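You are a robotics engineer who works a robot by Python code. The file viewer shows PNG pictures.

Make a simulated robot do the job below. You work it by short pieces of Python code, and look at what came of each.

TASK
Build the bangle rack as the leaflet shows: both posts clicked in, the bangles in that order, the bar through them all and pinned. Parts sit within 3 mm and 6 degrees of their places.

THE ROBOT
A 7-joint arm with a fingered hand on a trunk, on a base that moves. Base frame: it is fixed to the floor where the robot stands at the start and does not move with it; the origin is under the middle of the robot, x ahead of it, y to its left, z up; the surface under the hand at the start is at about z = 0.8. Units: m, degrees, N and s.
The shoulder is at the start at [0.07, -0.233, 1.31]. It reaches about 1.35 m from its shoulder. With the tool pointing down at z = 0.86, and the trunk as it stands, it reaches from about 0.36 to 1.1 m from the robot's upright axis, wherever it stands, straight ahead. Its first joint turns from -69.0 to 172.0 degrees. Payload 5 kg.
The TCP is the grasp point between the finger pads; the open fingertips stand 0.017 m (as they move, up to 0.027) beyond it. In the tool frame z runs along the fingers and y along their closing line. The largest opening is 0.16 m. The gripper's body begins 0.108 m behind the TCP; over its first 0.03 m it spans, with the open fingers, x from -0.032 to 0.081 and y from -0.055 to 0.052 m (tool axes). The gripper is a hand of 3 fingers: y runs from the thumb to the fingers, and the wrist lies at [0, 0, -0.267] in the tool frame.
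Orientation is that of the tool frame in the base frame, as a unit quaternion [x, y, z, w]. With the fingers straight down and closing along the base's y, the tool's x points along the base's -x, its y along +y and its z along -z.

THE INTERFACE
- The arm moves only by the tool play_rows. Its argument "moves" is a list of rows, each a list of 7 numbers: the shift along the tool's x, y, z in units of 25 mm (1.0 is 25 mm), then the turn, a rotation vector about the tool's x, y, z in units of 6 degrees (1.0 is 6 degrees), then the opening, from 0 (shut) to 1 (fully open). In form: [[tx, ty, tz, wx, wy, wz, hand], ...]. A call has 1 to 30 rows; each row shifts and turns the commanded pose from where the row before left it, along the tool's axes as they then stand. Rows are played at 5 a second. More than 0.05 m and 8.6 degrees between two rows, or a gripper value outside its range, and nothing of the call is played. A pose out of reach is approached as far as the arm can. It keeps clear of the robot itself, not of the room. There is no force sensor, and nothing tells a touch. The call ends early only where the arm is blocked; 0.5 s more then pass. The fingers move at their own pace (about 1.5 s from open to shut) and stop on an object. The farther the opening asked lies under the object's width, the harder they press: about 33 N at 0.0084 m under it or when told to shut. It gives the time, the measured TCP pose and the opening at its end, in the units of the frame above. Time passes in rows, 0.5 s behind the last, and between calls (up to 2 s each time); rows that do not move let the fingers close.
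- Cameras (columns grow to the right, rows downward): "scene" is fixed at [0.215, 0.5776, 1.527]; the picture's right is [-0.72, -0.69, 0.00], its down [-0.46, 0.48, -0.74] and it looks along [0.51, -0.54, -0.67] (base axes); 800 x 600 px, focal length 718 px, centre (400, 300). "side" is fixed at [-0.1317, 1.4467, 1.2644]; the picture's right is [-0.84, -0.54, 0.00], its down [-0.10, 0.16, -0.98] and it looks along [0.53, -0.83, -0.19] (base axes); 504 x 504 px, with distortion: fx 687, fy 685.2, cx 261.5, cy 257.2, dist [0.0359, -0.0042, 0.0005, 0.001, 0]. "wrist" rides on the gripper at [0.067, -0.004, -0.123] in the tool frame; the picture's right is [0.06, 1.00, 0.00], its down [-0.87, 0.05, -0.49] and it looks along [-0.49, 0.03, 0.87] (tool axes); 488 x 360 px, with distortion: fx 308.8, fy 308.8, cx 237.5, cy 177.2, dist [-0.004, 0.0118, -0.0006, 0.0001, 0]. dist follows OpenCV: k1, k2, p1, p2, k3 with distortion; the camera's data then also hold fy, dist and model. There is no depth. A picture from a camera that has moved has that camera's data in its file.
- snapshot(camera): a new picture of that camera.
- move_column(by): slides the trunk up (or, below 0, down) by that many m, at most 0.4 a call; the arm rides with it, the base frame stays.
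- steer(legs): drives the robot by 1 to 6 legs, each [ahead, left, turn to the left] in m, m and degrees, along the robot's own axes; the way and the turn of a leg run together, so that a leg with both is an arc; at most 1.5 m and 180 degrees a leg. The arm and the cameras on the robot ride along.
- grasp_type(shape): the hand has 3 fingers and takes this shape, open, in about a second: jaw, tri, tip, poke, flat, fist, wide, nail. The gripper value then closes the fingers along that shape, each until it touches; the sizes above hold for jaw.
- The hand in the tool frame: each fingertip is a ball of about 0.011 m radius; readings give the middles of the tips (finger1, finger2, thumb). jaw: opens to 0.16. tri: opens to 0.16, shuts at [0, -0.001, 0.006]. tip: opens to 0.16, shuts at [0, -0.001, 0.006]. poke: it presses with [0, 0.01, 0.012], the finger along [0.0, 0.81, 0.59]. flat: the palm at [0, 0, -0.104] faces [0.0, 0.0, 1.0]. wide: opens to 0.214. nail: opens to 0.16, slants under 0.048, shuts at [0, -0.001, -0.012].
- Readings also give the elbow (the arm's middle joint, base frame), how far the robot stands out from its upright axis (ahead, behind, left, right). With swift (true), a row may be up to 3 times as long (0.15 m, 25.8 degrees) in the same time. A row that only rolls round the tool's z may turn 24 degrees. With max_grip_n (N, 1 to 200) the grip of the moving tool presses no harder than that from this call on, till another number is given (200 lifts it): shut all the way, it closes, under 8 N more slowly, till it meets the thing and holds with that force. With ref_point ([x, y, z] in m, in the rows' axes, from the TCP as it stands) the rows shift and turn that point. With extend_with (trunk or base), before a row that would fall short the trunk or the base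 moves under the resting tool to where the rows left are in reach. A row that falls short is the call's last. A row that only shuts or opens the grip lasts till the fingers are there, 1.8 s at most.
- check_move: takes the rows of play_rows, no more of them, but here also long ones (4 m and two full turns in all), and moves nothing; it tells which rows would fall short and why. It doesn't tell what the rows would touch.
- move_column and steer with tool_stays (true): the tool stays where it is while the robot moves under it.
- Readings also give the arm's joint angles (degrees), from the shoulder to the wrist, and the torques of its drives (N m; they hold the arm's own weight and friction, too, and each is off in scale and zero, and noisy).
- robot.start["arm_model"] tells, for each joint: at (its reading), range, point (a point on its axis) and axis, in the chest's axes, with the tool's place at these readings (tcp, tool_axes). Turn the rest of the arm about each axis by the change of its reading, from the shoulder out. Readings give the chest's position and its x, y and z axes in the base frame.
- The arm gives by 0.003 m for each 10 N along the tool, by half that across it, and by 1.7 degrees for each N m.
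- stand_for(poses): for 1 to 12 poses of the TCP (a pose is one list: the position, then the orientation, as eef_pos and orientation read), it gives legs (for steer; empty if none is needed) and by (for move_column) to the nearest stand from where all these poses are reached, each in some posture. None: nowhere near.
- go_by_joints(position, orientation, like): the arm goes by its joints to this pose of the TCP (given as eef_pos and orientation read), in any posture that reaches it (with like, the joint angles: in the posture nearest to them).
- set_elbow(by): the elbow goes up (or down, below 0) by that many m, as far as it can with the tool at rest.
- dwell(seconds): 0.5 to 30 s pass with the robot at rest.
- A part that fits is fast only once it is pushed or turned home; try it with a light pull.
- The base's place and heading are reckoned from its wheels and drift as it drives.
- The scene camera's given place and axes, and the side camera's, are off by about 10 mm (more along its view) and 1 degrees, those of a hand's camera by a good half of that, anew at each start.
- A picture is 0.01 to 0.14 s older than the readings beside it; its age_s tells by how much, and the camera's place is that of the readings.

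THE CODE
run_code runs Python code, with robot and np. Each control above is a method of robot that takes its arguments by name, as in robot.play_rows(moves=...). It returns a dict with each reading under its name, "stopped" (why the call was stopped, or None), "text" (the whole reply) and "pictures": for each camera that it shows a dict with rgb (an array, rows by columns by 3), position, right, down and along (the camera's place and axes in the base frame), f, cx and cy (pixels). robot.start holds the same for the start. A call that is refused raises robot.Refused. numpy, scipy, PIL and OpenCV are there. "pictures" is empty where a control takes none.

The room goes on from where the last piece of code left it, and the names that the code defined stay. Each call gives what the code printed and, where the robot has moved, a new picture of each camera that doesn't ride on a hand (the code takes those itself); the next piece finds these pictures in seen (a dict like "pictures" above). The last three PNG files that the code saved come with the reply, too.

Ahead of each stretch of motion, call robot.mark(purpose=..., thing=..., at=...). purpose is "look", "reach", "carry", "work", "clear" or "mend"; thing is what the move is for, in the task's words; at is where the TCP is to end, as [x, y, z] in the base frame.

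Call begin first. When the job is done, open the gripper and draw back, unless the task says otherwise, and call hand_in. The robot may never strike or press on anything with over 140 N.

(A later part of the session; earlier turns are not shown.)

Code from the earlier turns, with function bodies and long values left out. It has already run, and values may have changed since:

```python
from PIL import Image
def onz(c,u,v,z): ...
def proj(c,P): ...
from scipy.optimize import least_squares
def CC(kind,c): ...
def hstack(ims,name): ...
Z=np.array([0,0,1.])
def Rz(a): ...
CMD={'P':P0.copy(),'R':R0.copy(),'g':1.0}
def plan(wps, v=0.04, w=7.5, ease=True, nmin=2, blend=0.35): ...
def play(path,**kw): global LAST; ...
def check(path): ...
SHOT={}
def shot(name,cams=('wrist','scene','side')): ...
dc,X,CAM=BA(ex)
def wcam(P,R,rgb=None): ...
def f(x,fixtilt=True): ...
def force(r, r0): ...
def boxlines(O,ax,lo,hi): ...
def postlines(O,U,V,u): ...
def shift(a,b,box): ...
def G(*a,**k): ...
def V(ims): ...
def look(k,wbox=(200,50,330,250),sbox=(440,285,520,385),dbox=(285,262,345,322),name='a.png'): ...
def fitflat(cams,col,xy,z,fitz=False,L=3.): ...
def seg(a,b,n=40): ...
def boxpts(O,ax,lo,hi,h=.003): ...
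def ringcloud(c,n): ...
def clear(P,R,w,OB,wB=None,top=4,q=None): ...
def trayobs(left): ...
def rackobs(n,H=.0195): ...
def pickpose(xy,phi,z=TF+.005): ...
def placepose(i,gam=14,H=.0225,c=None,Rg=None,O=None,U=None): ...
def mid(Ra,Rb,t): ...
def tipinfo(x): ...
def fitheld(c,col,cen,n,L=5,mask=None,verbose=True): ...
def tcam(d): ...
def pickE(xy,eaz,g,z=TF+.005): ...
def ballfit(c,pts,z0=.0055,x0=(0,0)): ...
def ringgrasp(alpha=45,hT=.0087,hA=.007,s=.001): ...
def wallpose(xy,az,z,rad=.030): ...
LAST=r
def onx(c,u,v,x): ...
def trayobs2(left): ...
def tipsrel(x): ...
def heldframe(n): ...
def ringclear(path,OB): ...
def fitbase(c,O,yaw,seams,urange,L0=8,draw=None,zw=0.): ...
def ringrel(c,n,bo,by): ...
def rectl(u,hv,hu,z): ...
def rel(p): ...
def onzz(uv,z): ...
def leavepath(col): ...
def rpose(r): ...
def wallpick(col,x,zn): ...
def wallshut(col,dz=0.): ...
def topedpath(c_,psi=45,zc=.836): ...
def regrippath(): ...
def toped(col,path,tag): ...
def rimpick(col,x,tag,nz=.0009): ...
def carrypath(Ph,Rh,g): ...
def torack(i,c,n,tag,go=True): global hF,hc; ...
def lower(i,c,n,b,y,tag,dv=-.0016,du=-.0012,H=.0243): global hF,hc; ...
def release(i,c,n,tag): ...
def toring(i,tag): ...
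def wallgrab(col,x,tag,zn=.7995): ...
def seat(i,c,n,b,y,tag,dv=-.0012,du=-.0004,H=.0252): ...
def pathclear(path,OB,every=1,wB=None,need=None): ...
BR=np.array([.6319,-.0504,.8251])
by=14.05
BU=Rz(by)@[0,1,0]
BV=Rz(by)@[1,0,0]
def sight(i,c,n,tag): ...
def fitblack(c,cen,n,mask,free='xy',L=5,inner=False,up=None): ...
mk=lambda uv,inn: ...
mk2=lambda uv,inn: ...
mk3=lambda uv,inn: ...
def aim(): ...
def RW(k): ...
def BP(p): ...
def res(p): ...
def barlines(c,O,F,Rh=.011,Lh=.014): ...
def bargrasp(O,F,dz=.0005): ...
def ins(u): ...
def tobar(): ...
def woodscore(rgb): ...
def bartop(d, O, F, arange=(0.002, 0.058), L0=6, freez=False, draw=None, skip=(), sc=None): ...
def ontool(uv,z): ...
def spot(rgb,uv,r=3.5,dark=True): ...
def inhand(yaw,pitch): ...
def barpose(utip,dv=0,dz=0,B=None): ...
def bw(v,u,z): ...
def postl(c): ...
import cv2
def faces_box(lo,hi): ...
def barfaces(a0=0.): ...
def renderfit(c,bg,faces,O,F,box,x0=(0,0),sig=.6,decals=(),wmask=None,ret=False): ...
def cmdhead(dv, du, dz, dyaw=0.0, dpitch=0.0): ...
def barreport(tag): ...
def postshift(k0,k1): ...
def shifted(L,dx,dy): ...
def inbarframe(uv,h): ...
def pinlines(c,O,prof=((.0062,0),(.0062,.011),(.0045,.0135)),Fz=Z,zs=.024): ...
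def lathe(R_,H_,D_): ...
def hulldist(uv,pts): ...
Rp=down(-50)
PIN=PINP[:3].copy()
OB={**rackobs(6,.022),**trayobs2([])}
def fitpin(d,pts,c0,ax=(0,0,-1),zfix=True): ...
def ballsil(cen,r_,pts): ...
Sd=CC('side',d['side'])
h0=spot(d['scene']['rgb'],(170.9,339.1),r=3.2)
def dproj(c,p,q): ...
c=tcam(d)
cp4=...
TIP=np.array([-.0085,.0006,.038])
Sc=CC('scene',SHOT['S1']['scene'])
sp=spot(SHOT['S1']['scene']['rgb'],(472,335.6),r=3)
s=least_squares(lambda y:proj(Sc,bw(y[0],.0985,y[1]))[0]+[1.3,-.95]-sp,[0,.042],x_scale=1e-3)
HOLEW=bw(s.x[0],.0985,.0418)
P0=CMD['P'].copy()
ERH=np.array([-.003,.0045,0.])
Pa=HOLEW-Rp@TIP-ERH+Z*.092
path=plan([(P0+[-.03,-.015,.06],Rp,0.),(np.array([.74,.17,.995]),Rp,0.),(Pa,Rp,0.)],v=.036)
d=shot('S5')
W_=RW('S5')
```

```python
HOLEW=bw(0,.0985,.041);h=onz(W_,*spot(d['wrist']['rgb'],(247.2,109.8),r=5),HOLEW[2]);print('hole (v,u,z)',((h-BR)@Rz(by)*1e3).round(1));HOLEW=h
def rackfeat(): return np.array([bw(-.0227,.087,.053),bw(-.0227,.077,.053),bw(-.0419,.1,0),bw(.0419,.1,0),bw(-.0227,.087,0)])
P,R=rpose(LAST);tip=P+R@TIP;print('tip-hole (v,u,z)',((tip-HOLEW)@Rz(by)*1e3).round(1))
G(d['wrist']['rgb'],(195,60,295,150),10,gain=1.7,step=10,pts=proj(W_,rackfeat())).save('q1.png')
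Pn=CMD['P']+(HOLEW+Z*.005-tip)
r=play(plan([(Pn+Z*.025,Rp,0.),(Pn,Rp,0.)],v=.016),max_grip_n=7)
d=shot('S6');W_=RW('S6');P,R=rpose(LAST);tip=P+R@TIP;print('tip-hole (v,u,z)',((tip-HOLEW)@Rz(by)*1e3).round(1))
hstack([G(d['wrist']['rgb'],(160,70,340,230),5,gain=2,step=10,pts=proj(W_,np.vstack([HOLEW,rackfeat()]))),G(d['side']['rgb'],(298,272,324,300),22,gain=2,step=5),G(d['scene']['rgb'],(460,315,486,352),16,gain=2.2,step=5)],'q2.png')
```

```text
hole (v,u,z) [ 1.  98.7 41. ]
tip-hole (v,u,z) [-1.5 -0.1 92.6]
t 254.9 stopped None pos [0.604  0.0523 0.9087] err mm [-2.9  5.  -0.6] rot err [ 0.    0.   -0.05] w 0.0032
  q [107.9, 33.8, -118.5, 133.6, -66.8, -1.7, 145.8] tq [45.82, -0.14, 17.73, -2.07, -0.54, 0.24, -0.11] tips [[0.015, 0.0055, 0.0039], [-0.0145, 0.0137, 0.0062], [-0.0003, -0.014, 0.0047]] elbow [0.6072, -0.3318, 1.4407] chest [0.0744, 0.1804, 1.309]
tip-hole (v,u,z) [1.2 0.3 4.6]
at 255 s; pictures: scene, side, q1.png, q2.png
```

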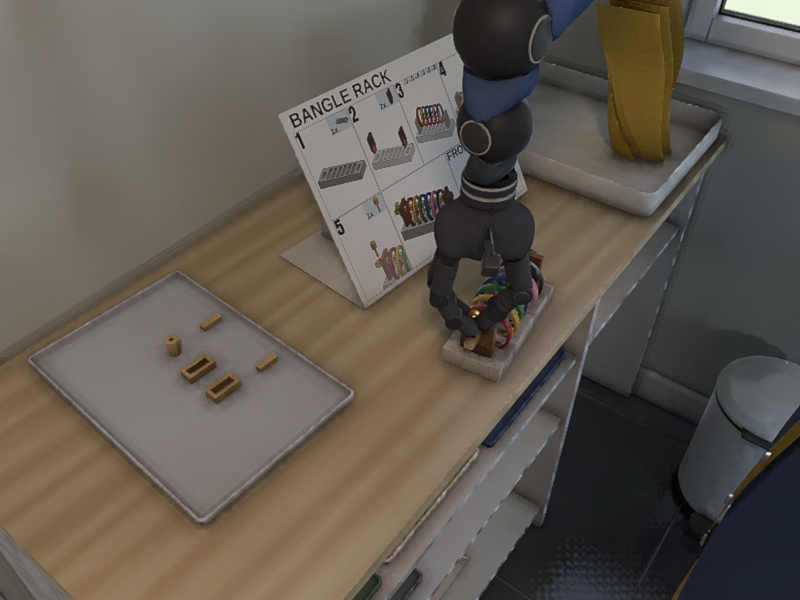

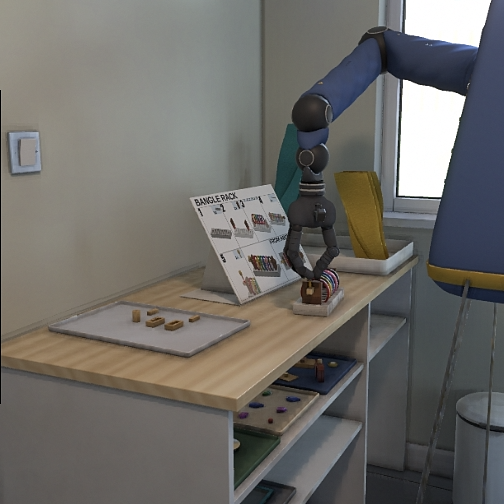

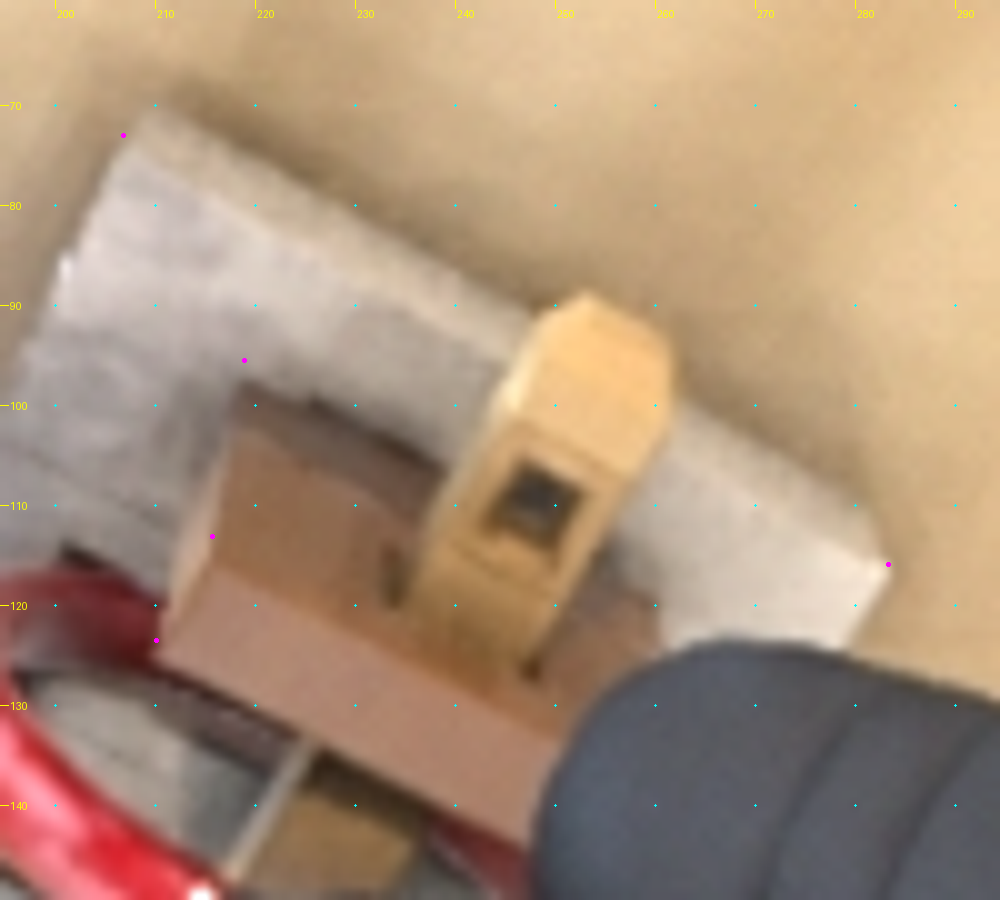

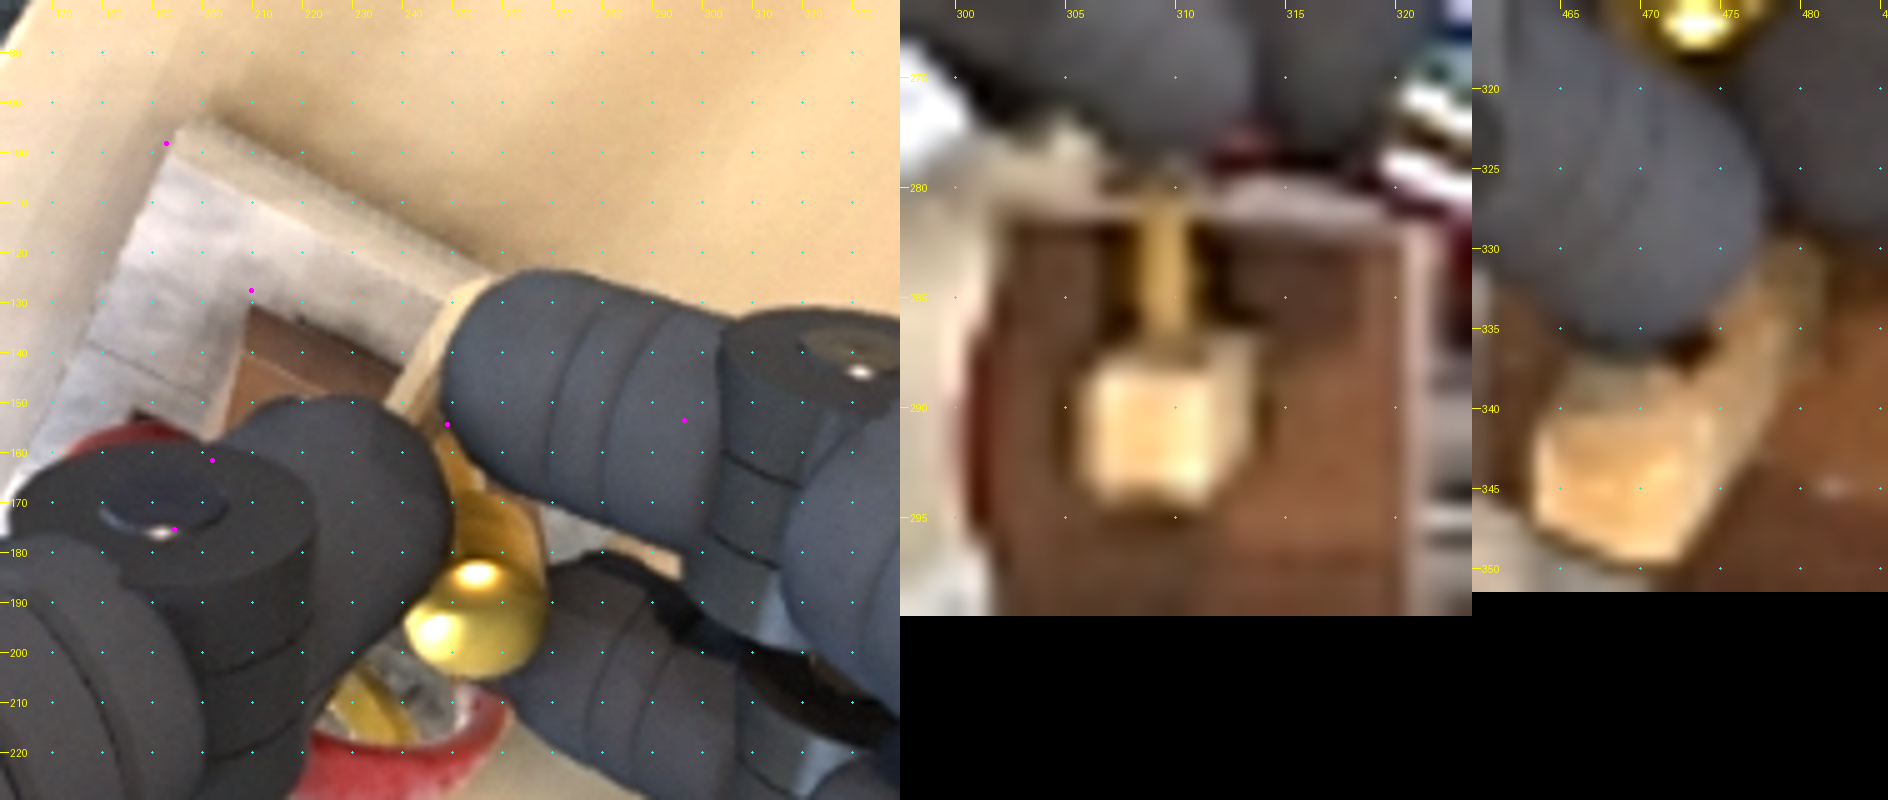

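```python
Pn=CMD['P']-BV*.0009
robot.mark(purpose='carry',thing='pin',at=(Pn-Z*.017).tolist())
r0=LAST;r=play([(Pn-Z*h,Rp,0.) for h in(.001,.0035,.0065,.010,.014,.017)],max_grip_n=7)
d=shot('S7');W_=RW('S7');P,R=rpose(LAST);tip=P+R@TIP;print('tip-hole (v,u,z)',((tip-HOLEW)@Rz(by)*1e3).round(1),force(r,r0))
hstack([G(SHOT[k]['wrist']['rgb'],(215,125,295,215),7,gain=2.2,step=10) for k in('S6','S7')]+[G(d['side']['rgb'],(298,272,324,304),22,gain=2,step=5)],'q2.png')
```

```text
t 256.6 stopped None pos [0.6031 0.0499 0.8928] err mm [-2.9  2.8  0.5] rot err [ 0.06 -0.15 -0.05] w 0.0032
  q [106.7, 33.6, -119.6, 133.2, -66.0, -3.5, 145.3] tq [45.81, -2.4, 16.07, -0.65, -0.49, 0.17, -0.2] tips [[0.015, 0.0055, 0.0039], [-0.0145, 0.0137, 0.0062], [-0.0003, -0.014, 0.0047]] elbow [0.6074, -0.3301, 1.4292] chest [0.0748, 0.18, 1.3104]
tip-hole (v,u,z) [ -0.2  -1.8 -11.3] [ 0.8 -0.3  3.3]
at 257 s; pictures: scene, side, q2.png
```

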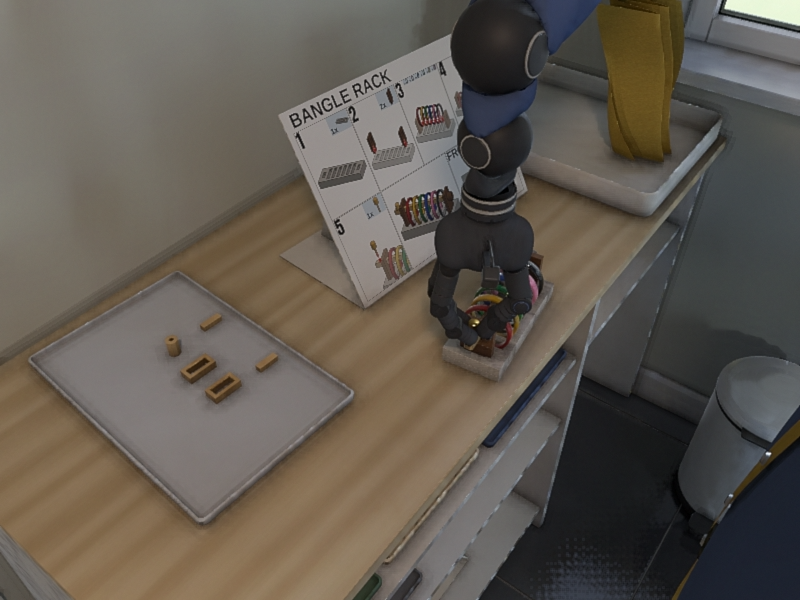

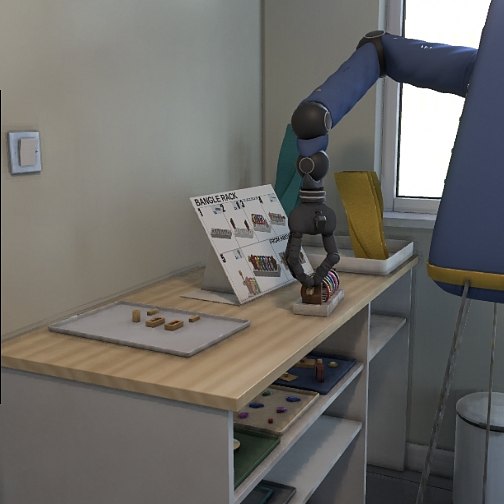

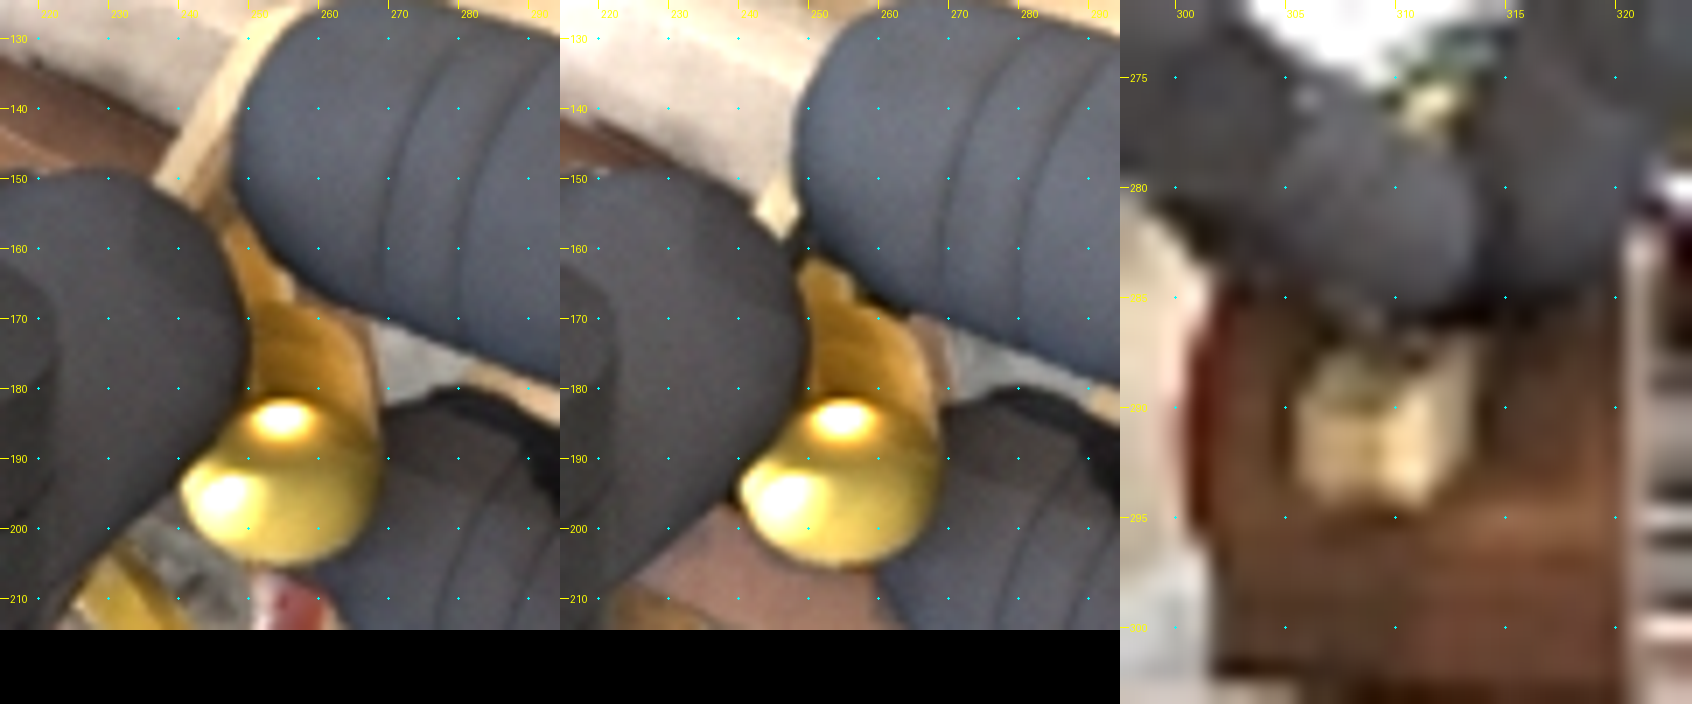

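```python
Pn=CMD['P']-Z*.003
r=play([(Pn,Rp,0.),(Pn,Rp,.014/.16)],max_grip_n=30)
d=shot('S8')
hstack([G(SHOT[k]['wrist']['rgb'],(215,125,295,215),7,gain=2.2,step=10) for k in('S7','S8')]+[G(d['side']['rgb'],(298,272,324,304),22,gain=2,step=5)],'q2.png')
```

```text
t 258.0 stopped None pos [0.6033 0.0525 0.8904] err mm [-2.7  5.4  1.1] rot err [ 0.06 -0.15 -0.05] w 0.0129
  q [106.3, 33.4, -119.6, 133.0, -66.0, -3.8, 145.2] tq [46.45, -1.29, 17.61, -3.6, -0.31, 0.2, 0.1] tips [[0.0148, 0.0168, 0.0063], [-0.0143, 0.018, 0.0068], [0.0008, -0.0192, 0.0051]] elbow [0.6102, -0.3325, 1.4279] chest [0.0748, 0.1798, 1.3104]
at 258 s; pictures: scene, side, q2.png
```

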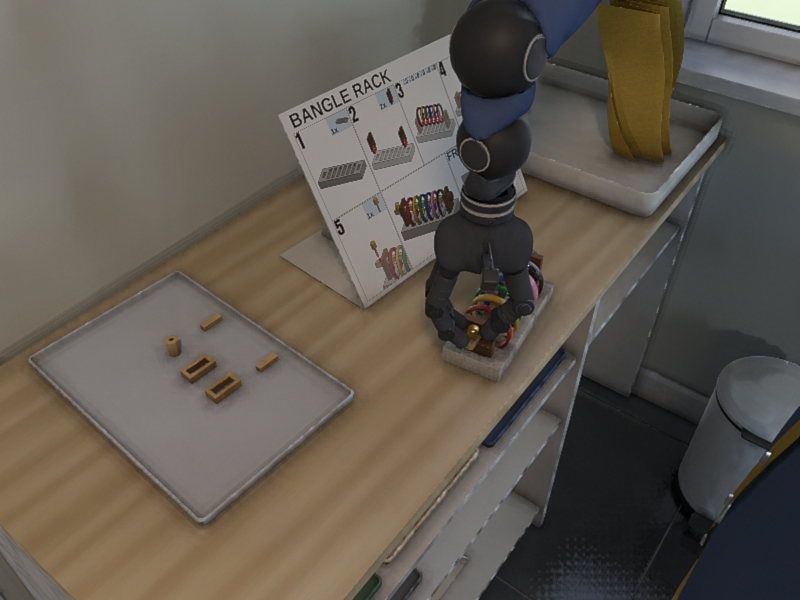

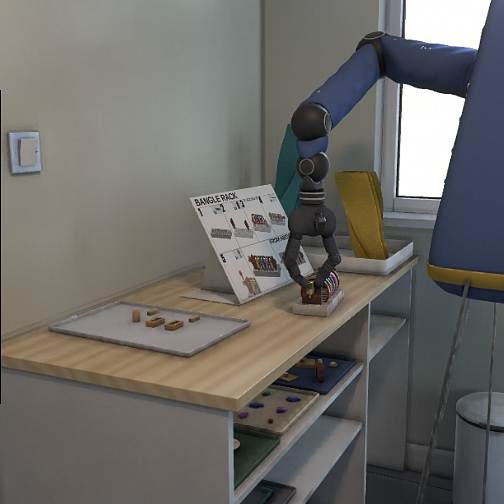

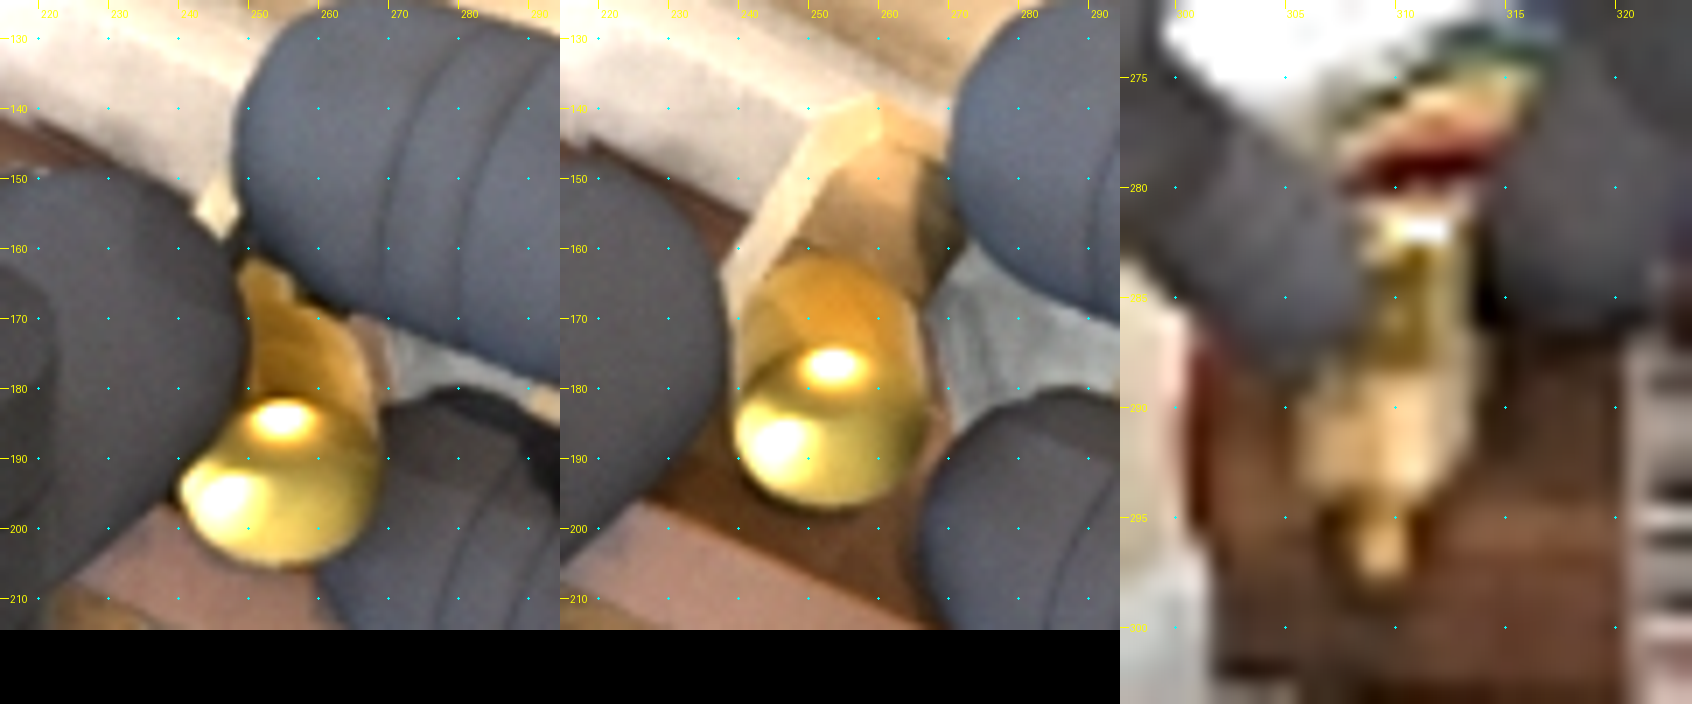

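```python
d=SHOT['S8'];c=tcam(d)
pts=[(240,173),(244,164.5),(252.5,161),(261,164),(265.3,173),(266.7,184),(263,193.5),(253,197),(243.5,194),(239.3,186)]
a1=fitpin(d,pts,np.array([-.0085,.0,.0235]));a2=fitpin(d,pts,a1,zfix=False)
P,R=rpose(LAST);print('bar top in tool z',((HOLEW-P)@R*1e3).round(1))
# bar's top face: its two long edges beside the pin
for z in(.022,.024,.026):
    e1=onz(c,249,154.5,z);e2=onz(c,272,157,z);t=R.T@BV;print(z,'width',abs((e2-e1)@t)*1e3)
hstack([G(d['wrist']['rgb'],(228,130,283,205),13,gain=2,step=5),G(d['scene']['rgb'],(460,318,486,354),26,gain=2.2,step=5)],'q2.png')
```

```text
pin head bottom in tool [-10.1   0.7  23.5] 0.23
pin head bottom in tool [-10.8   0.8  24.7] 0.23
bar top in tool z [-8.9 -0.3 24.3]
0.022 width 11.11004956236872
0.024 width 11.264189063913578
0.026 width 11.418328565458433
at 258 s; pictures: q2.png
```

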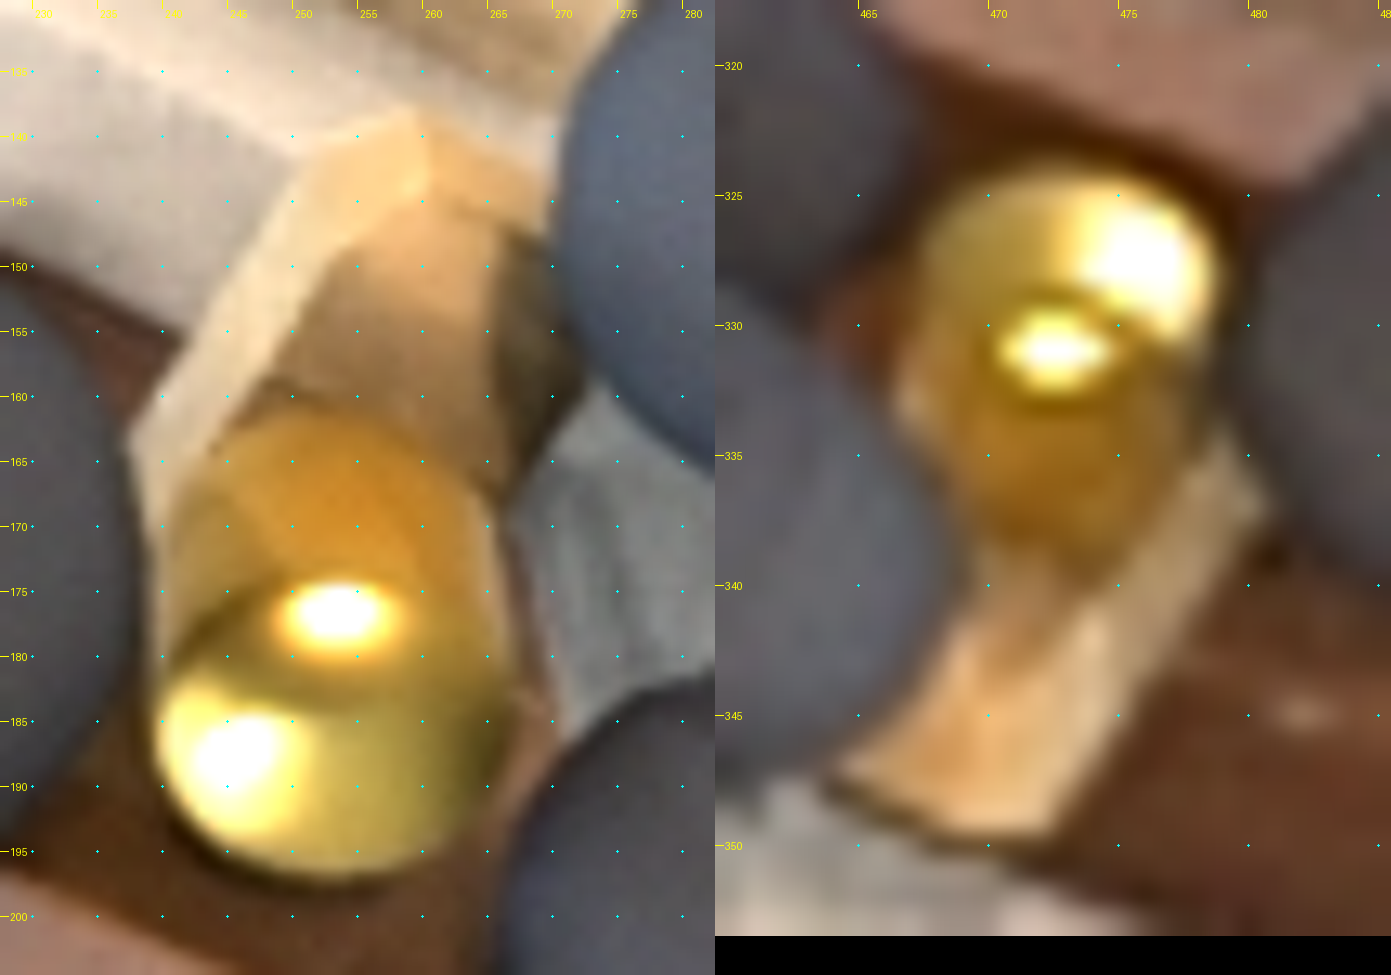

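```python
P0=CMD['P'].copy();Pe=P0+Z*.15+BU*.02
path=plan([(P0+Z*.02,Rp,.015/.16),(P0+Z*.045,Rp,.05/.16),(Pe,Rp,1.)],v=.02)
pathclear(path[2:],OB,need=2);print([round(g*.16,3) for _,_,g in path],[round((p-P0)[2]*1e3) for p,_,_ in path])
robot.mark(purpose='clear',thing='bangle rack',at=Pe.tolist())
r=play(path,max_grip_n=30)
d=shot('F1');postshift('Q7','F1')
hstack([G(d['wrist']['rgb'],(110,60,330,300),4,gain=1.6,step=0),G(d['scene']['rgb'],(435,235,565,390),6.2,gain=1.8,step=0)],'q1.png')
hstack([G(d['side']['rgb'],(288,262,348,322),15,gain=1.7,step=5),G(d['scene']['rgb'],(452,305,512,365),15,gain=2,step=5)],'q2.png')
```

```text
[(31.7, 'postP', 'Tnail', 0), (42.8, 'r0', 'Tnail', 0), (59.2, 'r1', 'Tnail', 0), (78.6, 'r2', 'Tnail', 0), (83.1, 'base', 'Tnail', 0), (98.9, 'r3', 'Ttip', 0)]
[0.014, 0.015, 0.041, 0.063, 0.082, 0.101, 0.12, 0.14, 0.153, 0.16] [7, 20, 38, 57, 75, 94, 112, 131, 144, 150]
t 260.5 stopped None pos [0.5964 0.0706 1.0397] err mm [-4.8  4.1  0.4] rot err [ 0.06 -0.15 -0.05] w 0.1214
  q [119.1, 33.9, -111.2, 136.3, -70.0, 13.2, 150.2] tq [43.23, -3.21, 17.67, -6.3, -0.36, 0.26, -0.03] tips [[0.0153, 0.0754, 0.0073], [-0.0148, 0.0766, 0.0078], [-0.0004, -0.0771, 0.005]] elbow [0.5688, -0.3333, 1.5339] chest [0.0744, 0.18, 1.3089]
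post N, post P moved px [array([-0.15,  0.07]), array([-0.1 ,  0.06])]
at 261 s; pictures: scene, side, q1.png, q2.png
```

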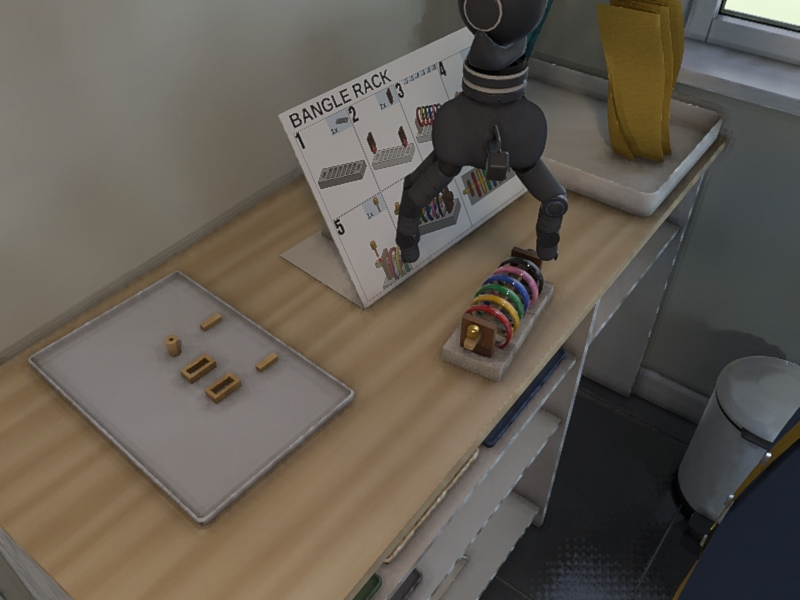

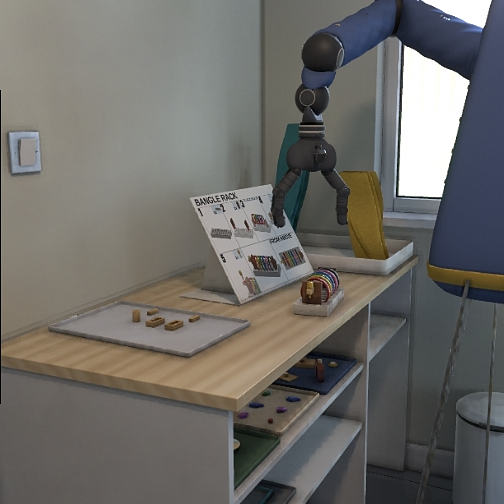

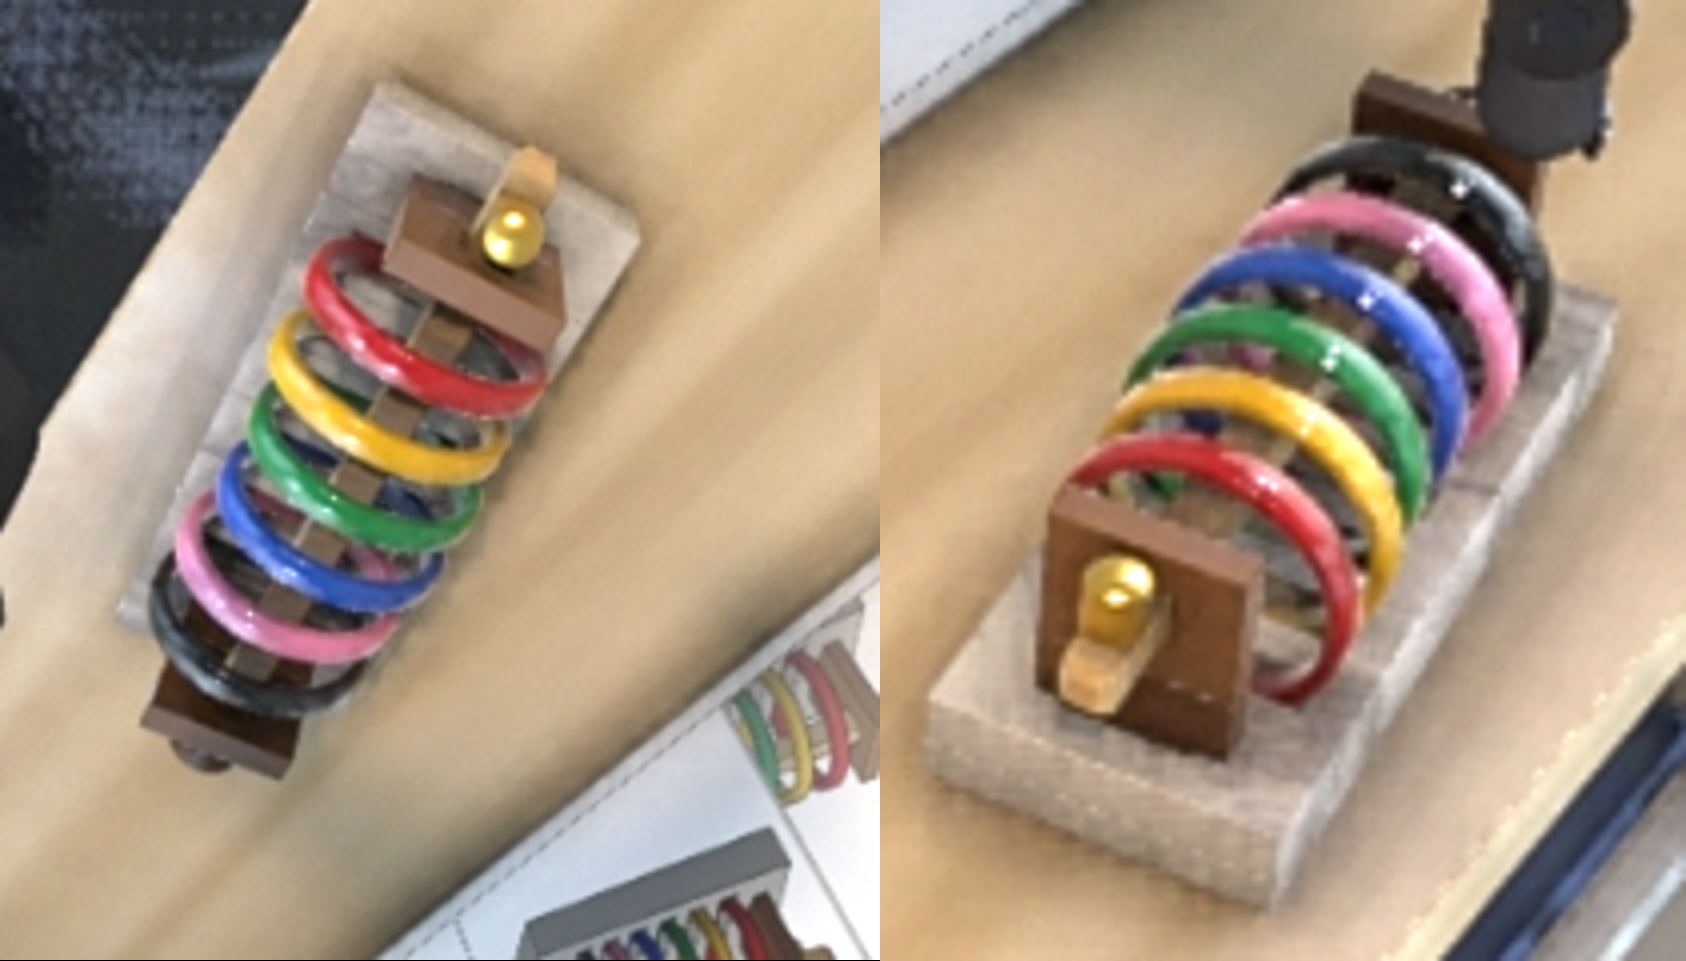

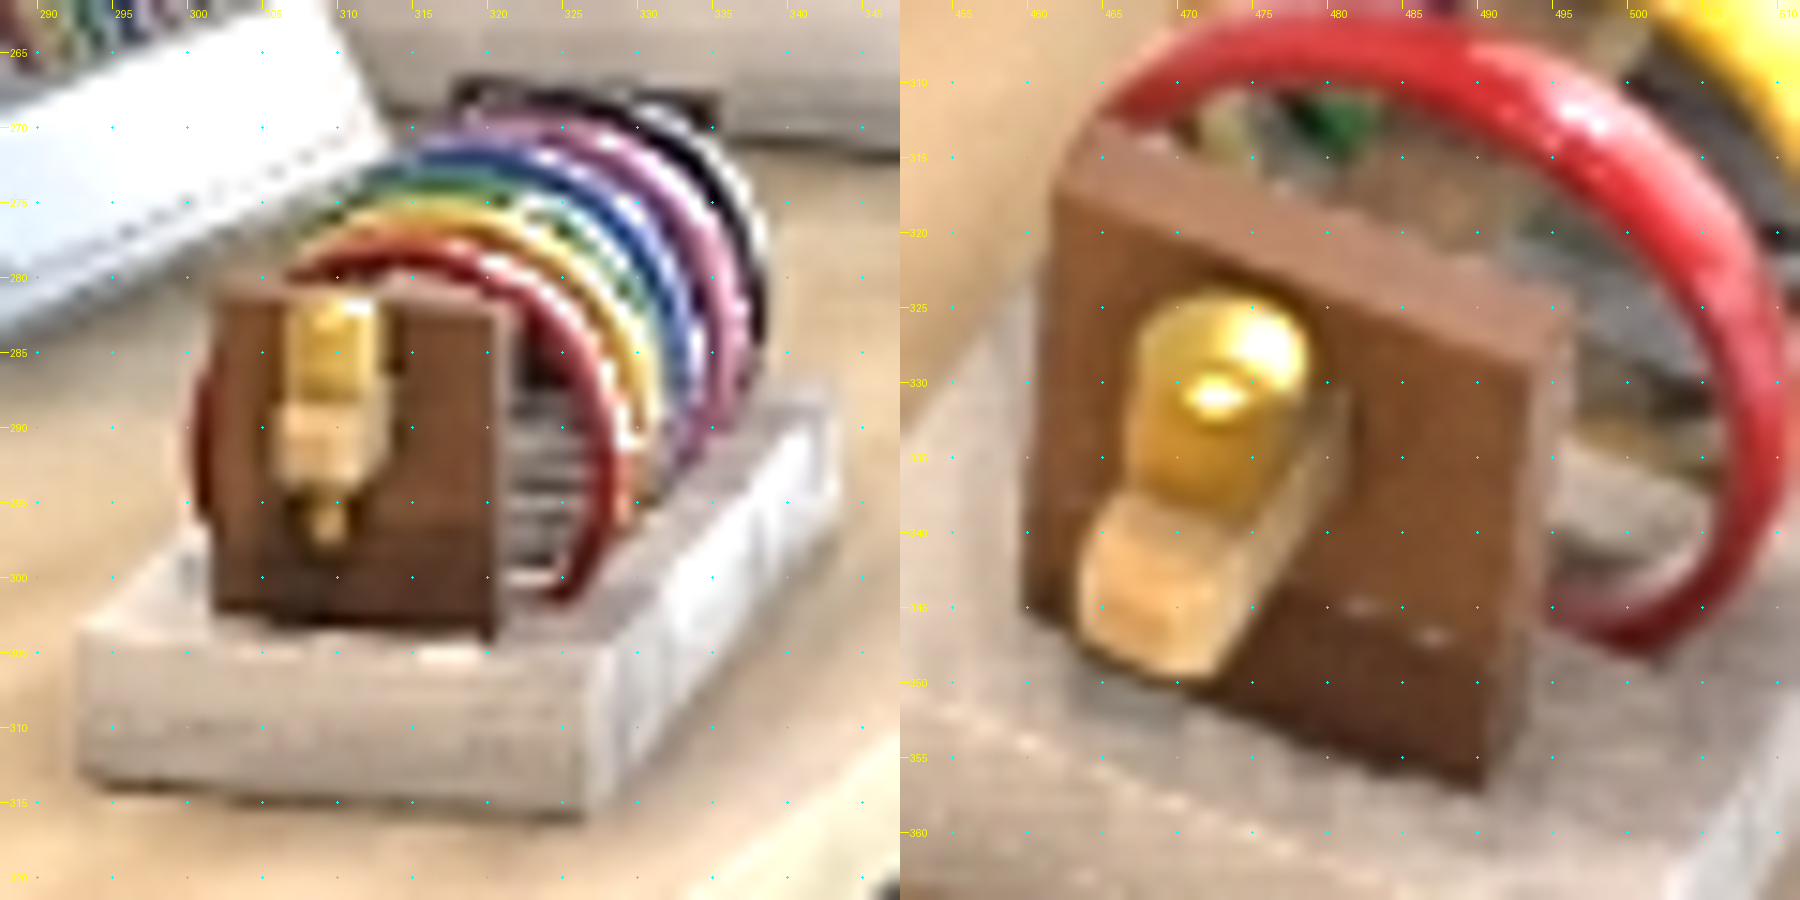

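```python
d=shot('F2');W_=RW('F2')
def leafrect(c,s0,s1,t0,t1,W=900):
    off={'lfBL':[.0056,.0016,0],'lfTL':[.0055,0,0]};Q={k:X[k]+off.get(k,0) for k in('lfBL','lfBR','lfTL','lfTR')}
    w=np.linalg.norm(Q['lfBR']-Q['lfBL'])*(s1-s0);h=np.linalg.norm(Q['lfTL']-Q['lfBL'])*(t1-t0);H=int(W*h/w)
    s,t=np.meshgrid(np.linspace(s0,s1,W),np.linspace(t1,t0,H));s=s[...,None];t=t[...,None]
    Pw=(Q['lfBL']*(1-s)+Q['lfBR']*s)*(1-t)+(Q['lfTL']*(1-s)+Q['lfTR']*s)*t
    uv=proj(c,Pw.reshape(-1,3)).reshape(H,W,2).astype(np.float32)
    return Image.fromarray(np.clip(cv2.remap(np.asarray(c['rgb']),uv[...,0],uv[...,1],cv2.INTER_CUBIC)*1.5,0,255).astype(np.uint8))
Sc=CC('scene',SHOT['S1']['scene']);Sc=dict(Sc);Sc['rgb']=np.mean([np.asarray(SHOT[k]['scene']['rgb']).astype(float) for k in('Q1','Q2','Q3','Q4','Q5','S1','S2','S3','S4')],0).astype(np.uint8)
hstack([leafrect(Sc,.64,1,.05,.42),leafrect(W_,.64,1,.05,.42)],'q1.png')
hstack([leafrect(W_,.25,.7,.02,.45),G(d['wrist']['rgb'],(0,0,488,360),2,step=0)],'q2.png')
```

```text
at 261 s; pictures: q1.png, q2.png
```

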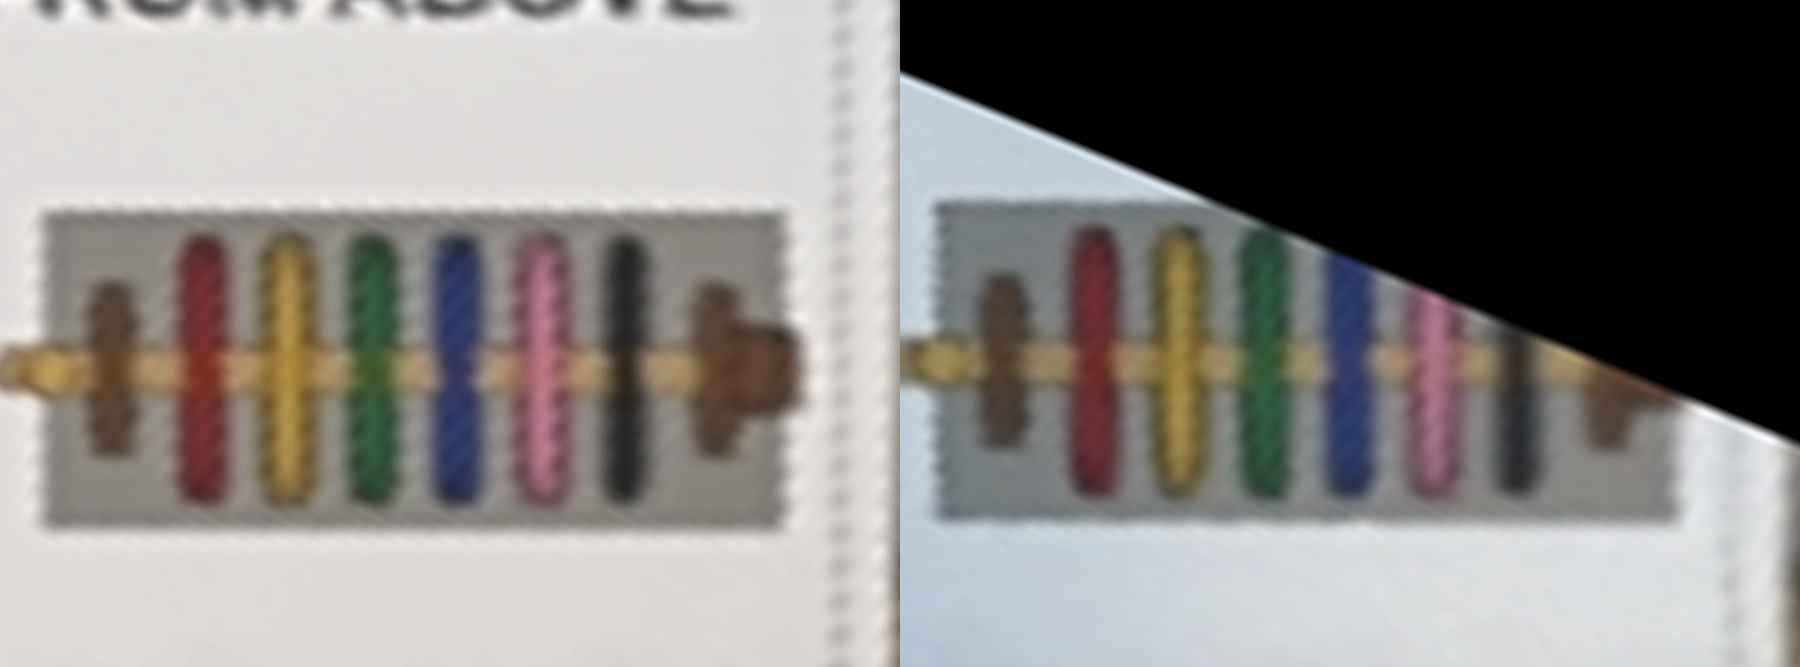

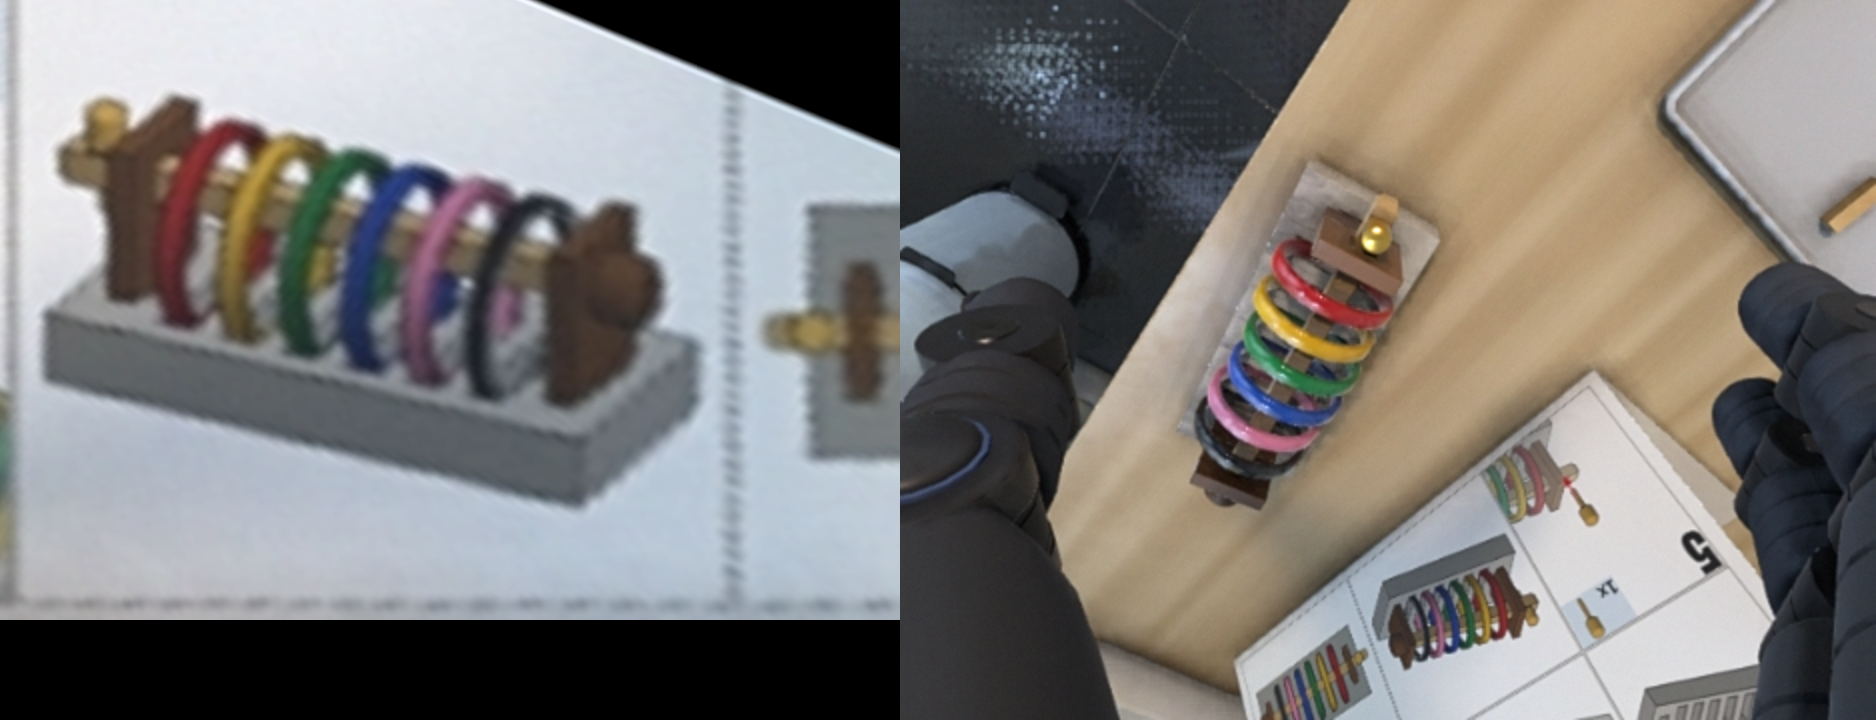

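Request:
hand_in()

```text
Handed in.
```

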